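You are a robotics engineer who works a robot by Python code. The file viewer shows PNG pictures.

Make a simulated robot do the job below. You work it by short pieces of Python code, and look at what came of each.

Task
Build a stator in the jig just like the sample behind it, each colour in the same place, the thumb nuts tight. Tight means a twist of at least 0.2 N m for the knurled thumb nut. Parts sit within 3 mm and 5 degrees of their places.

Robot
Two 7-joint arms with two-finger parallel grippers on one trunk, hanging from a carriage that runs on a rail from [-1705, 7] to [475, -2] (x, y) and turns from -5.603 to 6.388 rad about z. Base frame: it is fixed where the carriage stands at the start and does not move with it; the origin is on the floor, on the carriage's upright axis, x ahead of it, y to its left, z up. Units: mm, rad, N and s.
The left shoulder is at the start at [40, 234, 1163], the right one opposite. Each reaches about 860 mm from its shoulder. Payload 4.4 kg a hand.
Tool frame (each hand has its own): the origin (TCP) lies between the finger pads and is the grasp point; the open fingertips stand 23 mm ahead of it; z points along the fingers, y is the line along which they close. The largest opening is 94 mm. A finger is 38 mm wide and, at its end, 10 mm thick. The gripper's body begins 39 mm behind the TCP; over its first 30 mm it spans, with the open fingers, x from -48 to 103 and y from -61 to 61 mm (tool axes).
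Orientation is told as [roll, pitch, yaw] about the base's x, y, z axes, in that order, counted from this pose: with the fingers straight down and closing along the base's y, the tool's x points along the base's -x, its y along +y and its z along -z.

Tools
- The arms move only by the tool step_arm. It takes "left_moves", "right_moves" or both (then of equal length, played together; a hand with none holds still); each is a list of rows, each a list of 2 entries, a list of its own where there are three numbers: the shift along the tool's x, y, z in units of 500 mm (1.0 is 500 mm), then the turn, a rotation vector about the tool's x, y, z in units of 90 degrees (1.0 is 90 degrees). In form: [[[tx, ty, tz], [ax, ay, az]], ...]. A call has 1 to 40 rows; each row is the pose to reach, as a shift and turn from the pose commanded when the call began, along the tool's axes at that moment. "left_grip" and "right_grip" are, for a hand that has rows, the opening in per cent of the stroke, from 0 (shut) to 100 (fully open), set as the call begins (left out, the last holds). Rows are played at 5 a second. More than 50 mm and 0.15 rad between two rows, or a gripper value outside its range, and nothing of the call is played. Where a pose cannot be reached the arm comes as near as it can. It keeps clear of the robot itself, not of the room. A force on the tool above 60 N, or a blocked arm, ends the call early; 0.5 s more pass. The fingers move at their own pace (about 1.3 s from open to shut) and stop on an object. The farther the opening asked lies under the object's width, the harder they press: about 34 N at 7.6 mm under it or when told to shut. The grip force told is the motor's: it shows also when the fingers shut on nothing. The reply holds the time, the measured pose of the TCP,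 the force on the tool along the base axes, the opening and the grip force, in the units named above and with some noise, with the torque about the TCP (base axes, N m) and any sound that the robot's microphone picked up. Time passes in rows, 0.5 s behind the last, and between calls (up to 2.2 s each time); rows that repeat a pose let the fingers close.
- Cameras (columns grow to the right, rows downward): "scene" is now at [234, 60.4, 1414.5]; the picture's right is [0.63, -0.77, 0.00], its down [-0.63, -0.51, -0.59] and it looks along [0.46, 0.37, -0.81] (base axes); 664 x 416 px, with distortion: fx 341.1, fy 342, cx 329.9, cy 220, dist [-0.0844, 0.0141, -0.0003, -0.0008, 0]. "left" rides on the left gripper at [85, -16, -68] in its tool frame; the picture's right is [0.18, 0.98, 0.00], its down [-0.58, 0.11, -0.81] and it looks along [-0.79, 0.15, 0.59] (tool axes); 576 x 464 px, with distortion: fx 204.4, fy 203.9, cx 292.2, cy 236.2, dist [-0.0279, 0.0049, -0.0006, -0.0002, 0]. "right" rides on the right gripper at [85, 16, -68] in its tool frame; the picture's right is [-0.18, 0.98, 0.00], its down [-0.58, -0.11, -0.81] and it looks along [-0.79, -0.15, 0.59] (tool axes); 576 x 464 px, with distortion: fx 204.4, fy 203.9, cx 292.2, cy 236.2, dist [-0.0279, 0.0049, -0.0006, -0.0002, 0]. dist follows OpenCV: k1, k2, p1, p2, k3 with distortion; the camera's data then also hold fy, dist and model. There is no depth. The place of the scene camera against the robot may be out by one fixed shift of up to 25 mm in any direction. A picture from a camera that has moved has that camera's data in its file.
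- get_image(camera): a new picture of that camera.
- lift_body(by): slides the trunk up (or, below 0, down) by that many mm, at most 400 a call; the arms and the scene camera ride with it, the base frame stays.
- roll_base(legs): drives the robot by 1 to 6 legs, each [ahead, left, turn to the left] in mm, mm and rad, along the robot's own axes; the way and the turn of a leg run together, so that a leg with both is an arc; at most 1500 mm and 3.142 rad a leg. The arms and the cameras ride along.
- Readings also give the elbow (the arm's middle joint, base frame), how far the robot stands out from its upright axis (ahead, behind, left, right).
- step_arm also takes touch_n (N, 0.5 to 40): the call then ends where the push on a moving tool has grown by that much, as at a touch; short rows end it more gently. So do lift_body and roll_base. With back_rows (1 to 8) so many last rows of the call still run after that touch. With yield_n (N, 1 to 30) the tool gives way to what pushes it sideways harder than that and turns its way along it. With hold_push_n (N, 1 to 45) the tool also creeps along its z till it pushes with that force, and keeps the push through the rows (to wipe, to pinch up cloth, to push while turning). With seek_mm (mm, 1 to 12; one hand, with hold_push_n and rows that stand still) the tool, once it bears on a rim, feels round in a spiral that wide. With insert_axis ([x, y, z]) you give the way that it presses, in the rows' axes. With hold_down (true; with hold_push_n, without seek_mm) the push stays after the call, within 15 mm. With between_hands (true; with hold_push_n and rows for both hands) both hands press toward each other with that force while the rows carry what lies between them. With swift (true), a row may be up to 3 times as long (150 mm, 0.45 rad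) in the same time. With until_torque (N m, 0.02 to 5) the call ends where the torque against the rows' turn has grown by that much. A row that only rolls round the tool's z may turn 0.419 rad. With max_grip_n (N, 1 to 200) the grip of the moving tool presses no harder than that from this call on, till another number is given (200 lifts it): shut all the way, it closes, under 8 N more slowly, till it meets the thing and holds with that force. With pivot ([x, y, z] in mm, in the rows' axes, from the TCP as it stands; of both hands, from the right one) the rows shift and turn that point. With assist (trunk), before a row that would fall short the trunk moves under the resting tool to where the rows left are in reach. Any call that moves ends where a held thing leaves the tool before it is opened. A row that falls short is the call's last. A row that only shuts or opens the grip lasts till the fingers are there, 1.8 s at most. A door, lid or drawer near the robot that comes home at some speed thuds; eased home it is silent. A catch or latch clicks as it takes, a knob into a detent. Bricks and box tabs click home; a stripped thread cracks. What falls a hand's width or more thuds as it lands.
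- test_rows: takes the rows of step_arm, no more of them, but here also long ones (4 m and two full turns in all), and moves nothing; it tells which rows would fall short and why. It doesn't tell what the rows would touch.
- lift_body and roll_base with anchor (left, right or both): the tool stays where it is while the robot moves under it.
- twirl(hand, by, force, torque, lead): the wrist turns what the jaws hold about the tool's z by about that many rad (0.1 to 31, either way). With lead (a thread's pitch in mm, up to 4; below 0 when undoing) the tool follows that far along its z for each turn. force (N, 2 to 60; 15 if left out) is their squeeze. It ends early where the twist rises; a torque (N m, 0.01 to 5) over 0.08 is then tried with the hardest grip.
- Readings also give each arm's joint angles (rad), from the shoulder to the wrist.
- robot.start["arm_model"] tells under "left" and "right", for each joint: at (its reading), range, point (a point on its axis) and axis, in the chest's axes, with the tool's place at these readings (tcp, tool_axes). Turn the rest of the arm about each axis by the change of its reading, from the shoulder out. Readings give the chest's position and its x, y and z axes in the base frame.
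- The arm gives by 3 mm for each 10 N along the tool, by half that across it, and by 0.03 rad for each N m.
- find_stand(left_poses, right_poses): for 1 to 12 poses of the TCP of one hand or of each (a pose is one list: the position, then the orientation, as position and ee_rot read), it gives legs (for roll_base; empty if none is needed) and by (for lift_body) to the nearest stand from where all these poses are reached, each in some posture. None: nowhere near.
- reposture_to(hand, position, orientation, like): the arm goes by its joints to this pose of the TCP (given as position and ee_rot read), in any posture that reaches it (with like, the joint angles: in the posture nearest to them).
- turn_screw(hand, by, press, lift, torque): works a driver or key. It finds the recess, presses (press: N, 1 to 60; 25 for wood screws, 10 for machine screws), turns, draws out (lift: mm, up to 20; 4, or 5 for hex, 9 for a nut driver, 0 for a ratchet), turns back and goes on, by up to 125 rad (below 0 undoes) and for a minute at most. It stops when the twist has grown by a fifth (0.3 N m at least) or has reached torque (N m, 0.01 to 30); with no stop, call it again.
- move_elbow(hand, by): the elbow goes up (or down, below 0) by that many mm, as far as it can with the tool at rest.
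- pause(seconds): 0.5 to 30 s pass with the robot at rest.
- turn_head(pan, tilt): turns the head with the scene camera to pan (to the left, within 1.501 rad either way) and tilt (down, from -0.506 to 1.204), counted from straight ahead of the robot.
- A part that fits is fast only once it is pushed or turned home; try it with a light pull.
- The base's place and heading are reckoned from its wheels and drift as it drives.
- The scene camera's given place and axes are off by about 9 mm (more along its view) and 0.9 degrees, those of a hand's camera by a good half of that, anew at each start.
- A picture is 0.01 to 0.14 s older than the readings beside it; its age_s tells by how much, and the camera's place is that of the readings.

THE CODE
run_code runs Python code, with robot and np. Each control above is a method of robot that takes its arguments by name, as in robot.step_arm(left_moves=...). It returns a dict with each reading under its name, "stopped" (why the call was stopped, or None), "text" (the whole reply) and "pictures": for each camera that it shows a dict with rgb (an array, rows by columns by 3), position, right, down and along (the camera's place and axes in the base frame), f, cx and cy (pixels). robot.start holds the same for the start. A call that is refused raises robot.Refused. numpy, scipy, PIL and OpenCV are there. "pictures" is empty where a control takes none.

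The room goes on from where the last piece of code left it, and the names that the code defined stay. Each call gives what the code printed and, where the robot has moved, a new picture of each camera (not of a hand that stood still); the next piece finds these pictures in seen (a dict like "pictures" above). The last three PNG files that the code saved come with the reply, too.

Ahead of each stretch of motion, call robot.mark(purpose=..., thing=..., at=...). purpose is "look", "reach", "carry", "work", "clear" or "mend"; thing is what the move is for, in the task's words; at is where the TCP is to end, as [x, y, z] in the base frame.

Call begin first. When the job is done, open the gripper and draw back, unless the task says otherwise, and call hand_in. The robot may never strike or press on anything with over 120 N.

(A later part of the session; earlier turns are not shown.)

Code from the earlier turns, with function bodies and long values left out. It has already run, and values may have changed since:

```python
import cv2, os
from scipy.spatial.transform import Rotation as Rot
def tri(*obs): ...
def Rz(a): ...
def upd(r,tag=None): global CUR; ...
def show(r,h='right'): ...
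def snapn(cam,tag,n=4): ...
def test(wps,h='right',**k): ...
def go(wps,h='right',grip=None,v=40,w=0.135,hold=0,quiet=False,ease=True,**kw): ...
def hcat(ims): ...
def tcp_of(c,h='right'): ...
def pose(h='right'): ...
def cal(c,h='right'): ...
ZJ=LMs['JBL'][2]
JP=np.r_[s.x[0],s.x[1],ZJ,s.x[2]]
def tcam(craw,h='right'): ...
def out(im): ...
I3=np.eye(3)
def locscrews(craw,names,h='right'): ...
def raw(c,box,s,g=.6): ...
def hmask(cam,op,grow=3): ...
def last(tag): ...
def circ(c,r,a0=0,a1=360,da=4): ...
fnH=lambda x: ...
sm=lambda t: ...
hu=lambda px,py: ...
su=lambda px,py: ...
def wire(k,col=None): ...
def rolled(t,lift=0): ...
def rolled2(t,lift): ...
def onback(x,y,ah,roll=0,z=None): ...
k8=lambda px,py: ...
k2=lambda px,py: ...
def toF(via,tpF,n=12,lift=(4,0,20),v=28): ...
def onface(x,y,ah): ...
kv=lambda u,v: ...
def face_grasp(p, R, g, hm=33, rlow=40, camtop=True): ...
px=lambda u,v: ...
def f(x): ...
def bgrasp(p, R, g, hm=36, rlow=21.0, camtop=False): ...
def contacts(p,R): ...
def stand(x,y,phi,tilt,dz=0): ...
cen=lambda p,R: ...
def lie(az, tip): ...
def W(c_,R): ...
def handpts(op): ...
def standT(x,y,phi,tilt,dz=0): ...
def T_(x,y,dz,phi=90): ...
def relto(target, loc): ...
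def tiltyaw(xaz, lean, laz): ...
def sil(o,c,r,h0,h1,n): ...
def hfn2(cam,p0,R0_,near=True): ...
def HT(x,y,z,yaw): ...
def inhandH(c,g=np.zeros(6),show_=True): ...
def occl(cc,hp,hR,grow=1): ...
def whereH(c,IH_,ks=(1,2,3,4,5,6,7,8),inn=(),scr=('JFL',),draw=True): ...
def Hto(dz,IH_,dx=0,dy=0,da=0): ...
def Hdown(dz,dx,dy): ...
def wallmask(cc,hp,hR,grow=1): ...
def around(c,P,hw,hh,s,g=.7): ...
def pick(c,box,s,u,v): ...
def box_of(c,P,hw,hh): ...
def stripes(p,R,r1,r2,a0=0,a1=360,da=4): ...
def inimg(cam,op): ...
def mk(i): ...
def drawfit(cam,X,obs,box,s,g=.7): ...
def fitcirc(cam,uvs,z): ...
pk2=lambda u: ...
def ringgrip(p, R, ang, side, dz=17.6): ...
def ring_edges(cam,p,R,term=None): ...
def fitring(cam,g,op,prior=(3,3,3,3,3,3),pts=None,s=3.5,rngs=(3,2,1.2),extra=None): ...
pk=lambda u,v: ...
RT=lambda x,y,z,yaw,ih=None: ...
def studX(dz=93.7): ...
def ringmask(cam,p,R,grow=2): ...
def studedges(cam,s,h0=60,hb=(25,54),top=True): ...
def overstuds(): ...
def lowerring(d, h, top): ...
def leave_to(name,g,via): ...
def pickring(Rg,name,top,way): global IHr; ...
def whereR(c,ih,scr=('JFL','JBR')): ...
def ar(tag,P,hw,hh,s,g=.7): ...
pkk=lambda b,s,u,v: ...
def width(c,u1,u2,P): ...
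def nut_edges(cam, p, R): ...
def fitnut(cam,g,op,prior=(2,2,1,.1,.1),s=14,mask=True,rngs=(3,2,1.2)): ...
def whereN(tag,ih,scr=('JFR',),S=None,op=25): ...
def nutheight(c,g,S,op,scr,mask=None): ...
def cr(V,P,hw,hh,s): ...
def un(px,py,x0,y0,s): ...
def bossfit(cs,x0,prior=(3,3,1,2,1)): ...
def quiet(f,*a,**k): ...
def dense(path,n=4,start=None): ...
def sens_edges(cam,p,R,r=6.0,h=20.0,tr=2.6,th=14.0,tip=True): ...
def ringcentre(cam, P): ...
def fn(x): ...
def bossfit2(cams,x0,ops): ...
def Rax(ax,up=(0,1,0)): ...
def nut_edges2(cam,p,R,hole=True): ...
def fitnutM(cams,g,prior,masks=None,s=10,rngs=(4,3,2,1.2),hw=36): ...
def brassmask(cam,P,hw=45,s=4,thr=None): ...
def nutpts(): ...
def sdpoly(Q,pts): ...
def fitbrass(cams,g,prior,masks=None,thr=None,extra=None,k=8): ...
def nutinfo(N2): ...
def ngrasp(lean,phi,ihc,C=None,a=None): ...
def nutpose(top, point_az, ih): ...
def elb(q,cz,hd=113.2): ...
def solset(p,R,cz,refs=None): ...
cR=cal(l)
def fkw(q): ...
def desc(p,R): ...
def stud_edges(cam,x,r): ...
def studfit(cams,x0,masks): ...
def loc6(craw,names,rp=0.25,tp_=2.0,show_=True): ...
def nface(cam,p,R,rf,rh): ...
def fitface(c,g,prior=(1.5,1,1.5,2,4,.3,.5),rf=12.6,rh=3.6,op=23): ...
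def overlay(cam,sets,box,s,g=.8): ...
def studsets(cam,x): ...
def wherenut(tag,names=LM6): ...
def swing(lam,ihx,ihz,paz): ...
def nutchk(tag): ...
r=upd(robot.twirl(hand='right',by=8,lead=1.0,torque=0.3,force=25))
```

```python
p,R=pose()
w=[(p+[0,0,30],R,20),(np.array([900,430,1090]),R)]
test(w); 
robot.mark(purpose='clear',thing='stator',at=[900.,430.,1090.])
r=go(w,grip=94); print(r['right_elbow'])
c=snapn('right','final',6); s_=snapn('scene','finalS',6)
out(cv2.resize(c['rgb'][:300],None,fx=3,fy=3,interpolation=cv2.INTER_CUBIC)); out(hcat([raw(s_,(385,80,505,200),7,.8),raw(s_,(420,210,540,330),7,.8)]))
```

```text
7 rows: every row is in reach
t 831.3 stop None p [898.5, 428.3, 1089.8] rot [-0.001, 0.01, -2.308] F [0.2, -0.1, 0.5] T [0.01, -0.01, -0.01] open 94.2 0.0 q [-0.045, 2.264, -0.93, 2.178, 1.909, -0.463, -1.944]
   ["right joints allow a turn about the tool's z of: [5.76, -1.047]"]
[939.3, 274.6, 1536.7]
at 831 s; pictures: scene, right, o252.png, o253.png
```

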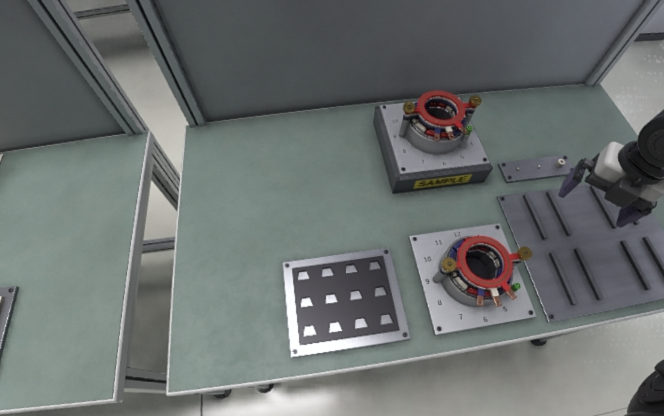

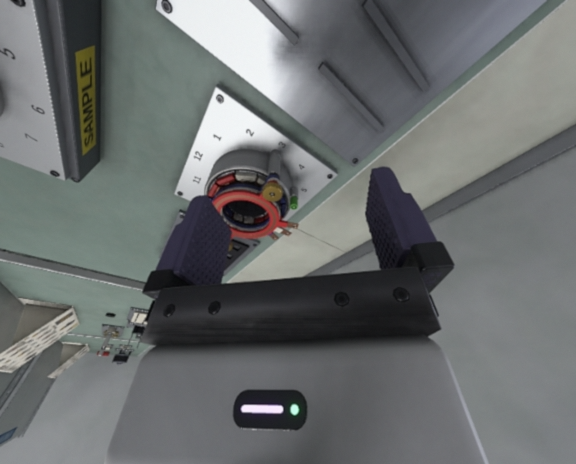

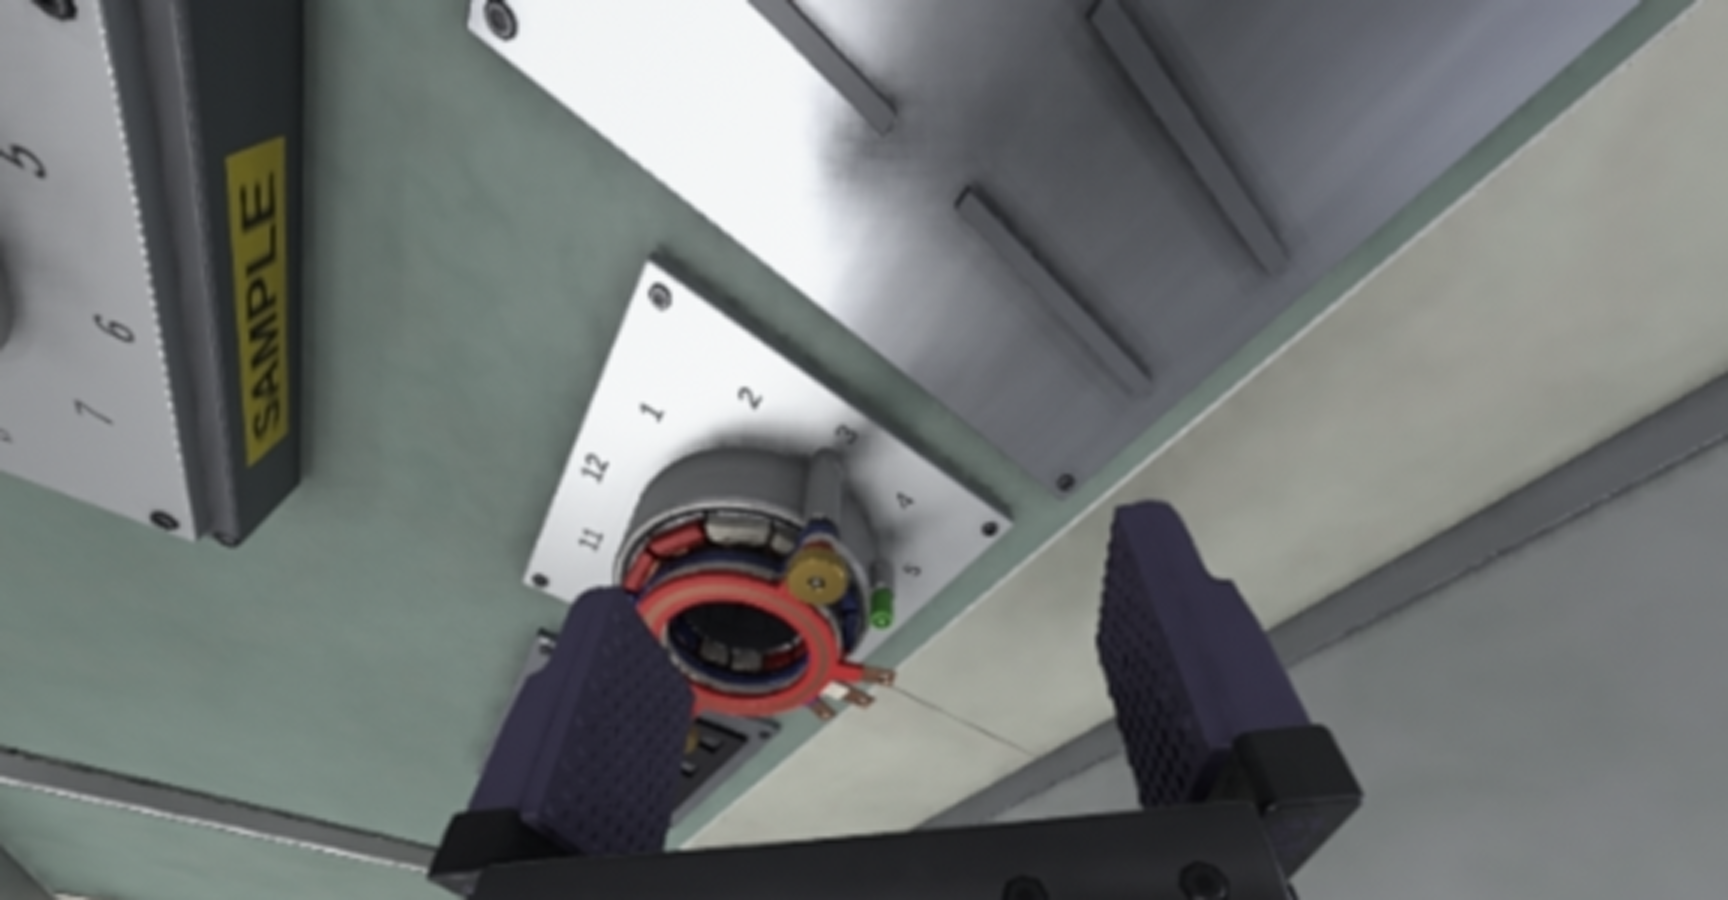

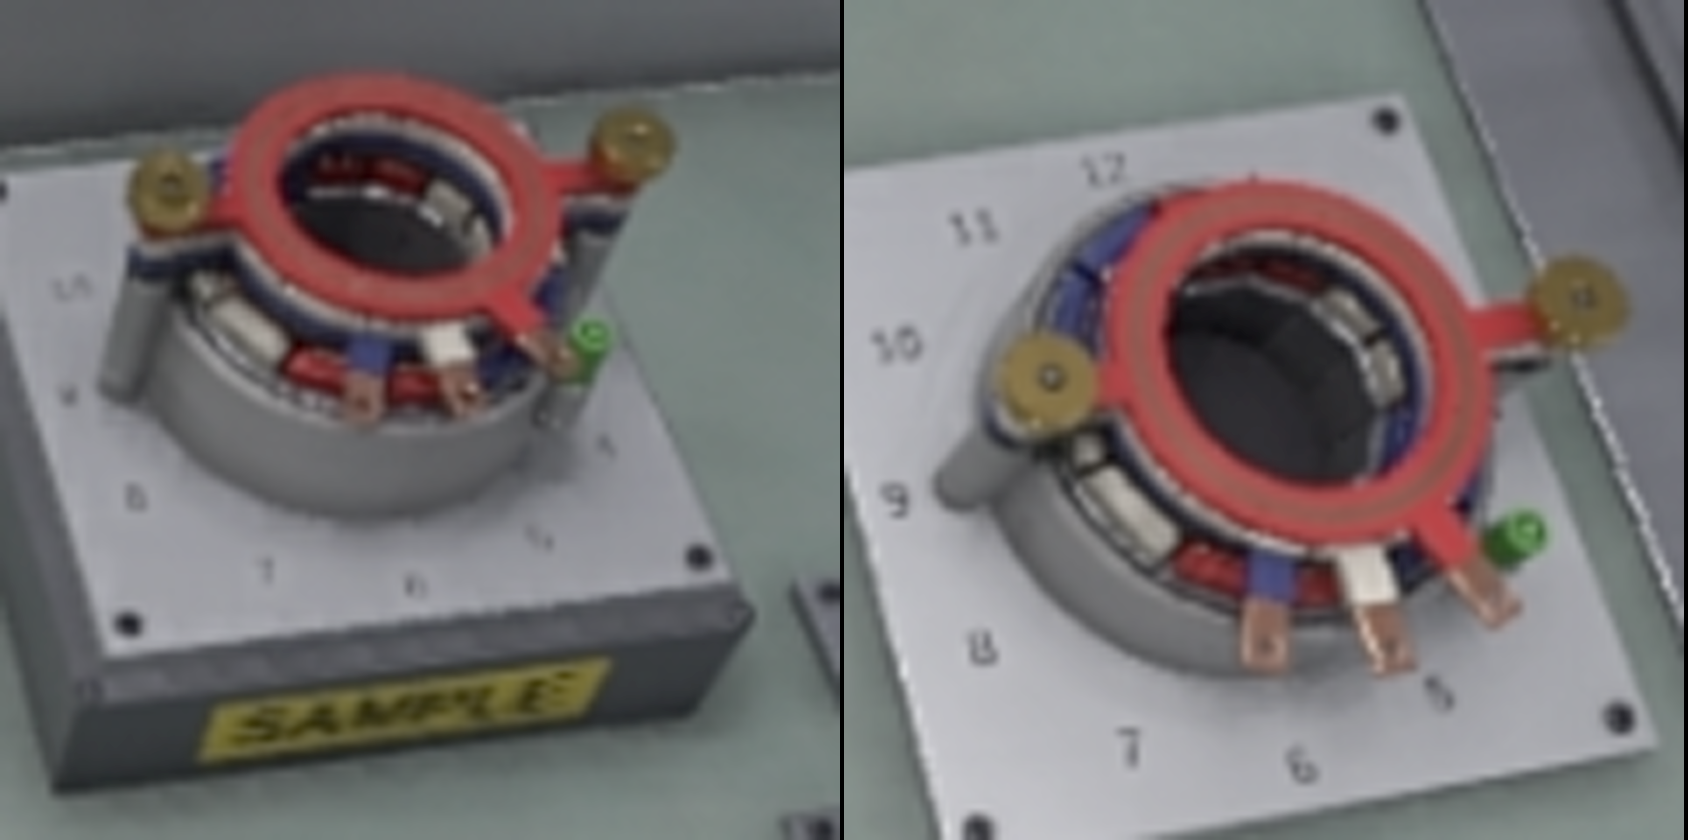

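```python
A=cal(loc6(last('N2t3'),['JBR','JBL','JFR'])); B=cal(loc6(last('final'),['JBR','JBL','JFR','GBL']))
for cam,op in ((A,39.4),(B,94)):
    Rr,im2=quiet(fitring,cam,(JP[:3]+[-.5,.2,81.3],Rz(JP[3])),op,prior=(3,3,1,.3,.3,2),s=5,rngs=(3,2,1.2)); print('ring',Rr[0]-JP[:3],np.degrees(Rot.from_matrix(Rz(-JP[3])@Rr[1]).as_rotvec()))
N,ims=fitnutM([A,B],(np.r_[JP[0]+77.8,JP[1]-.3,ZJ+95.4],I3),(2,2,2,.5,.5),masks=[hmask(A,39.4,1),None],s=10,hw=28,rngs=(3,2,1.2)); print('nut 2 top',N[0]-JP[:3])
P0=np.array([790.6,342.4,ZJ+66.3]); D=cal(locscrews(last('N2t1'),['JFR'])); print('sensor top',tri((cR,ringcentre(cR,P0)),(D,ringcentre(D,P0)))[0]-JP[:3])
out(hcat(ims+[im2]))
```

```text
loc6 [-0.78 -0.22  0.88 -0.06 -0.02  0.02] {'JBR': [-0.03, 0.03], 'JBL': [-0.01, -0.06], 'JFR': [0.06, 0.02]}
loc6 [-1.34  0.49 -0.73 -0.12  0.03  0.03] {'JBR': [-0.23, -0.45], 'JBL': [0.03, -0.05], 'JFR': [0.11, 0.15], 'GBL': [0.04, 0.16]}
ring [-1.78 -0.08 80.71] [ 0.13 -0.06 -0.63]
ring [-0.84  1.32 74.75] [-2.28 -3.77 -0.57]
edgefit [ 0.35  0.16  1.18 -0.09 -0.25] n 89 med|r| 0.35
edgefit [ 0.38  0.18  1.22 -0.13 -0.45] n 89 med|r| 0.34
nut 2 top [78.15 -0.11 96.62]
screws shift [-0.45 -0.32 -0.16] [0.   0.03]
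sensor top [ 53.52 -55.06  67.19]
at 831 s; pictures: o254.png
```

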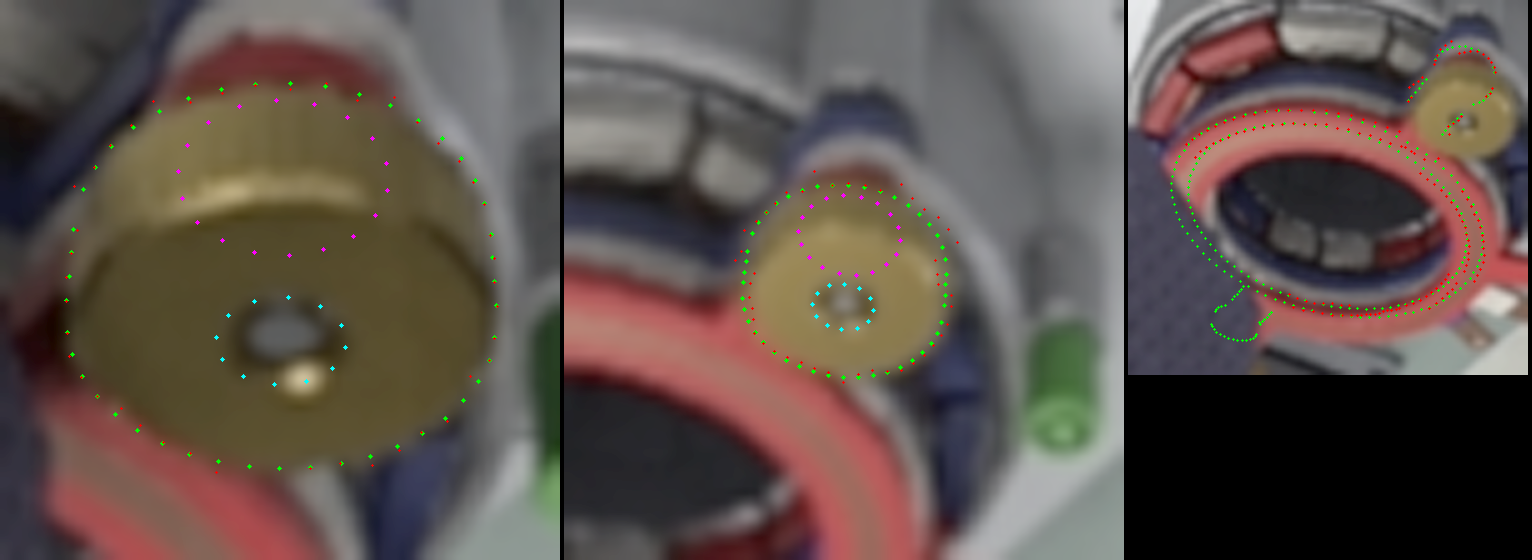

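```python
g=(JP[:3]+[0,0,81.3],Rz(JP[3])); X,T=ring_edges(B,*g)
sets=[(X@g[1].T+g[0],(0,255,0)),(circ(np.r_[JP[0]+77.8,JP[1]-.25,ZJ+95.5],12.7,0,360,15)[0],(0,255,255)),(circ(JP[:3]+[53.7,-54,66.7],6,0,360,30)[0],(255,0,255)),(circ(JP[:3],70,-40,130,5)[0],(255,255,0))]
out(overlay(B,sets,np.array((195,135,315,250)),11))
Rr,im2=fitring(B,g,94,prior=(2,2,.3,.1,.1,1),s=5,rngs=(1.2,1.0)); print(Rr[0]-JP[:3])
```

```text
edgefit [-1.45  0.42  0.01  0.42  1.08 -0.08] n 132 med|r| 0.14
[-1.45  0.42 81.31]
at 831 s; pictures: o255.png
```

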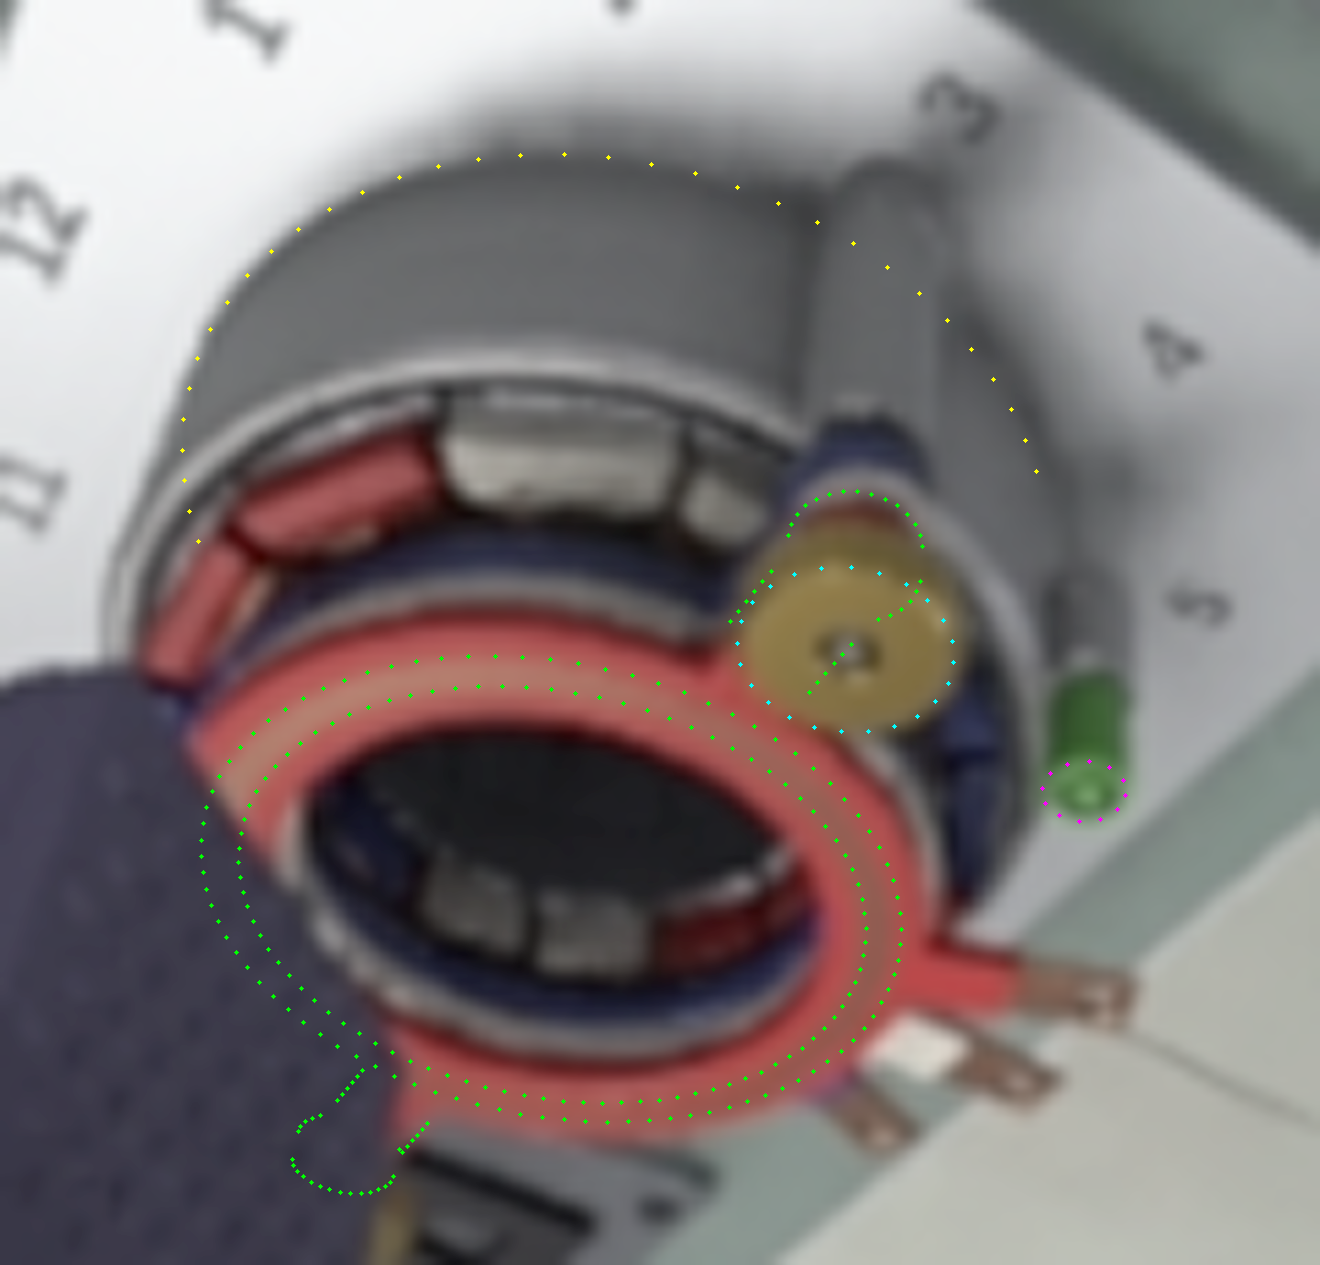

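Request:
hand_in()

```text
Handed in.
```

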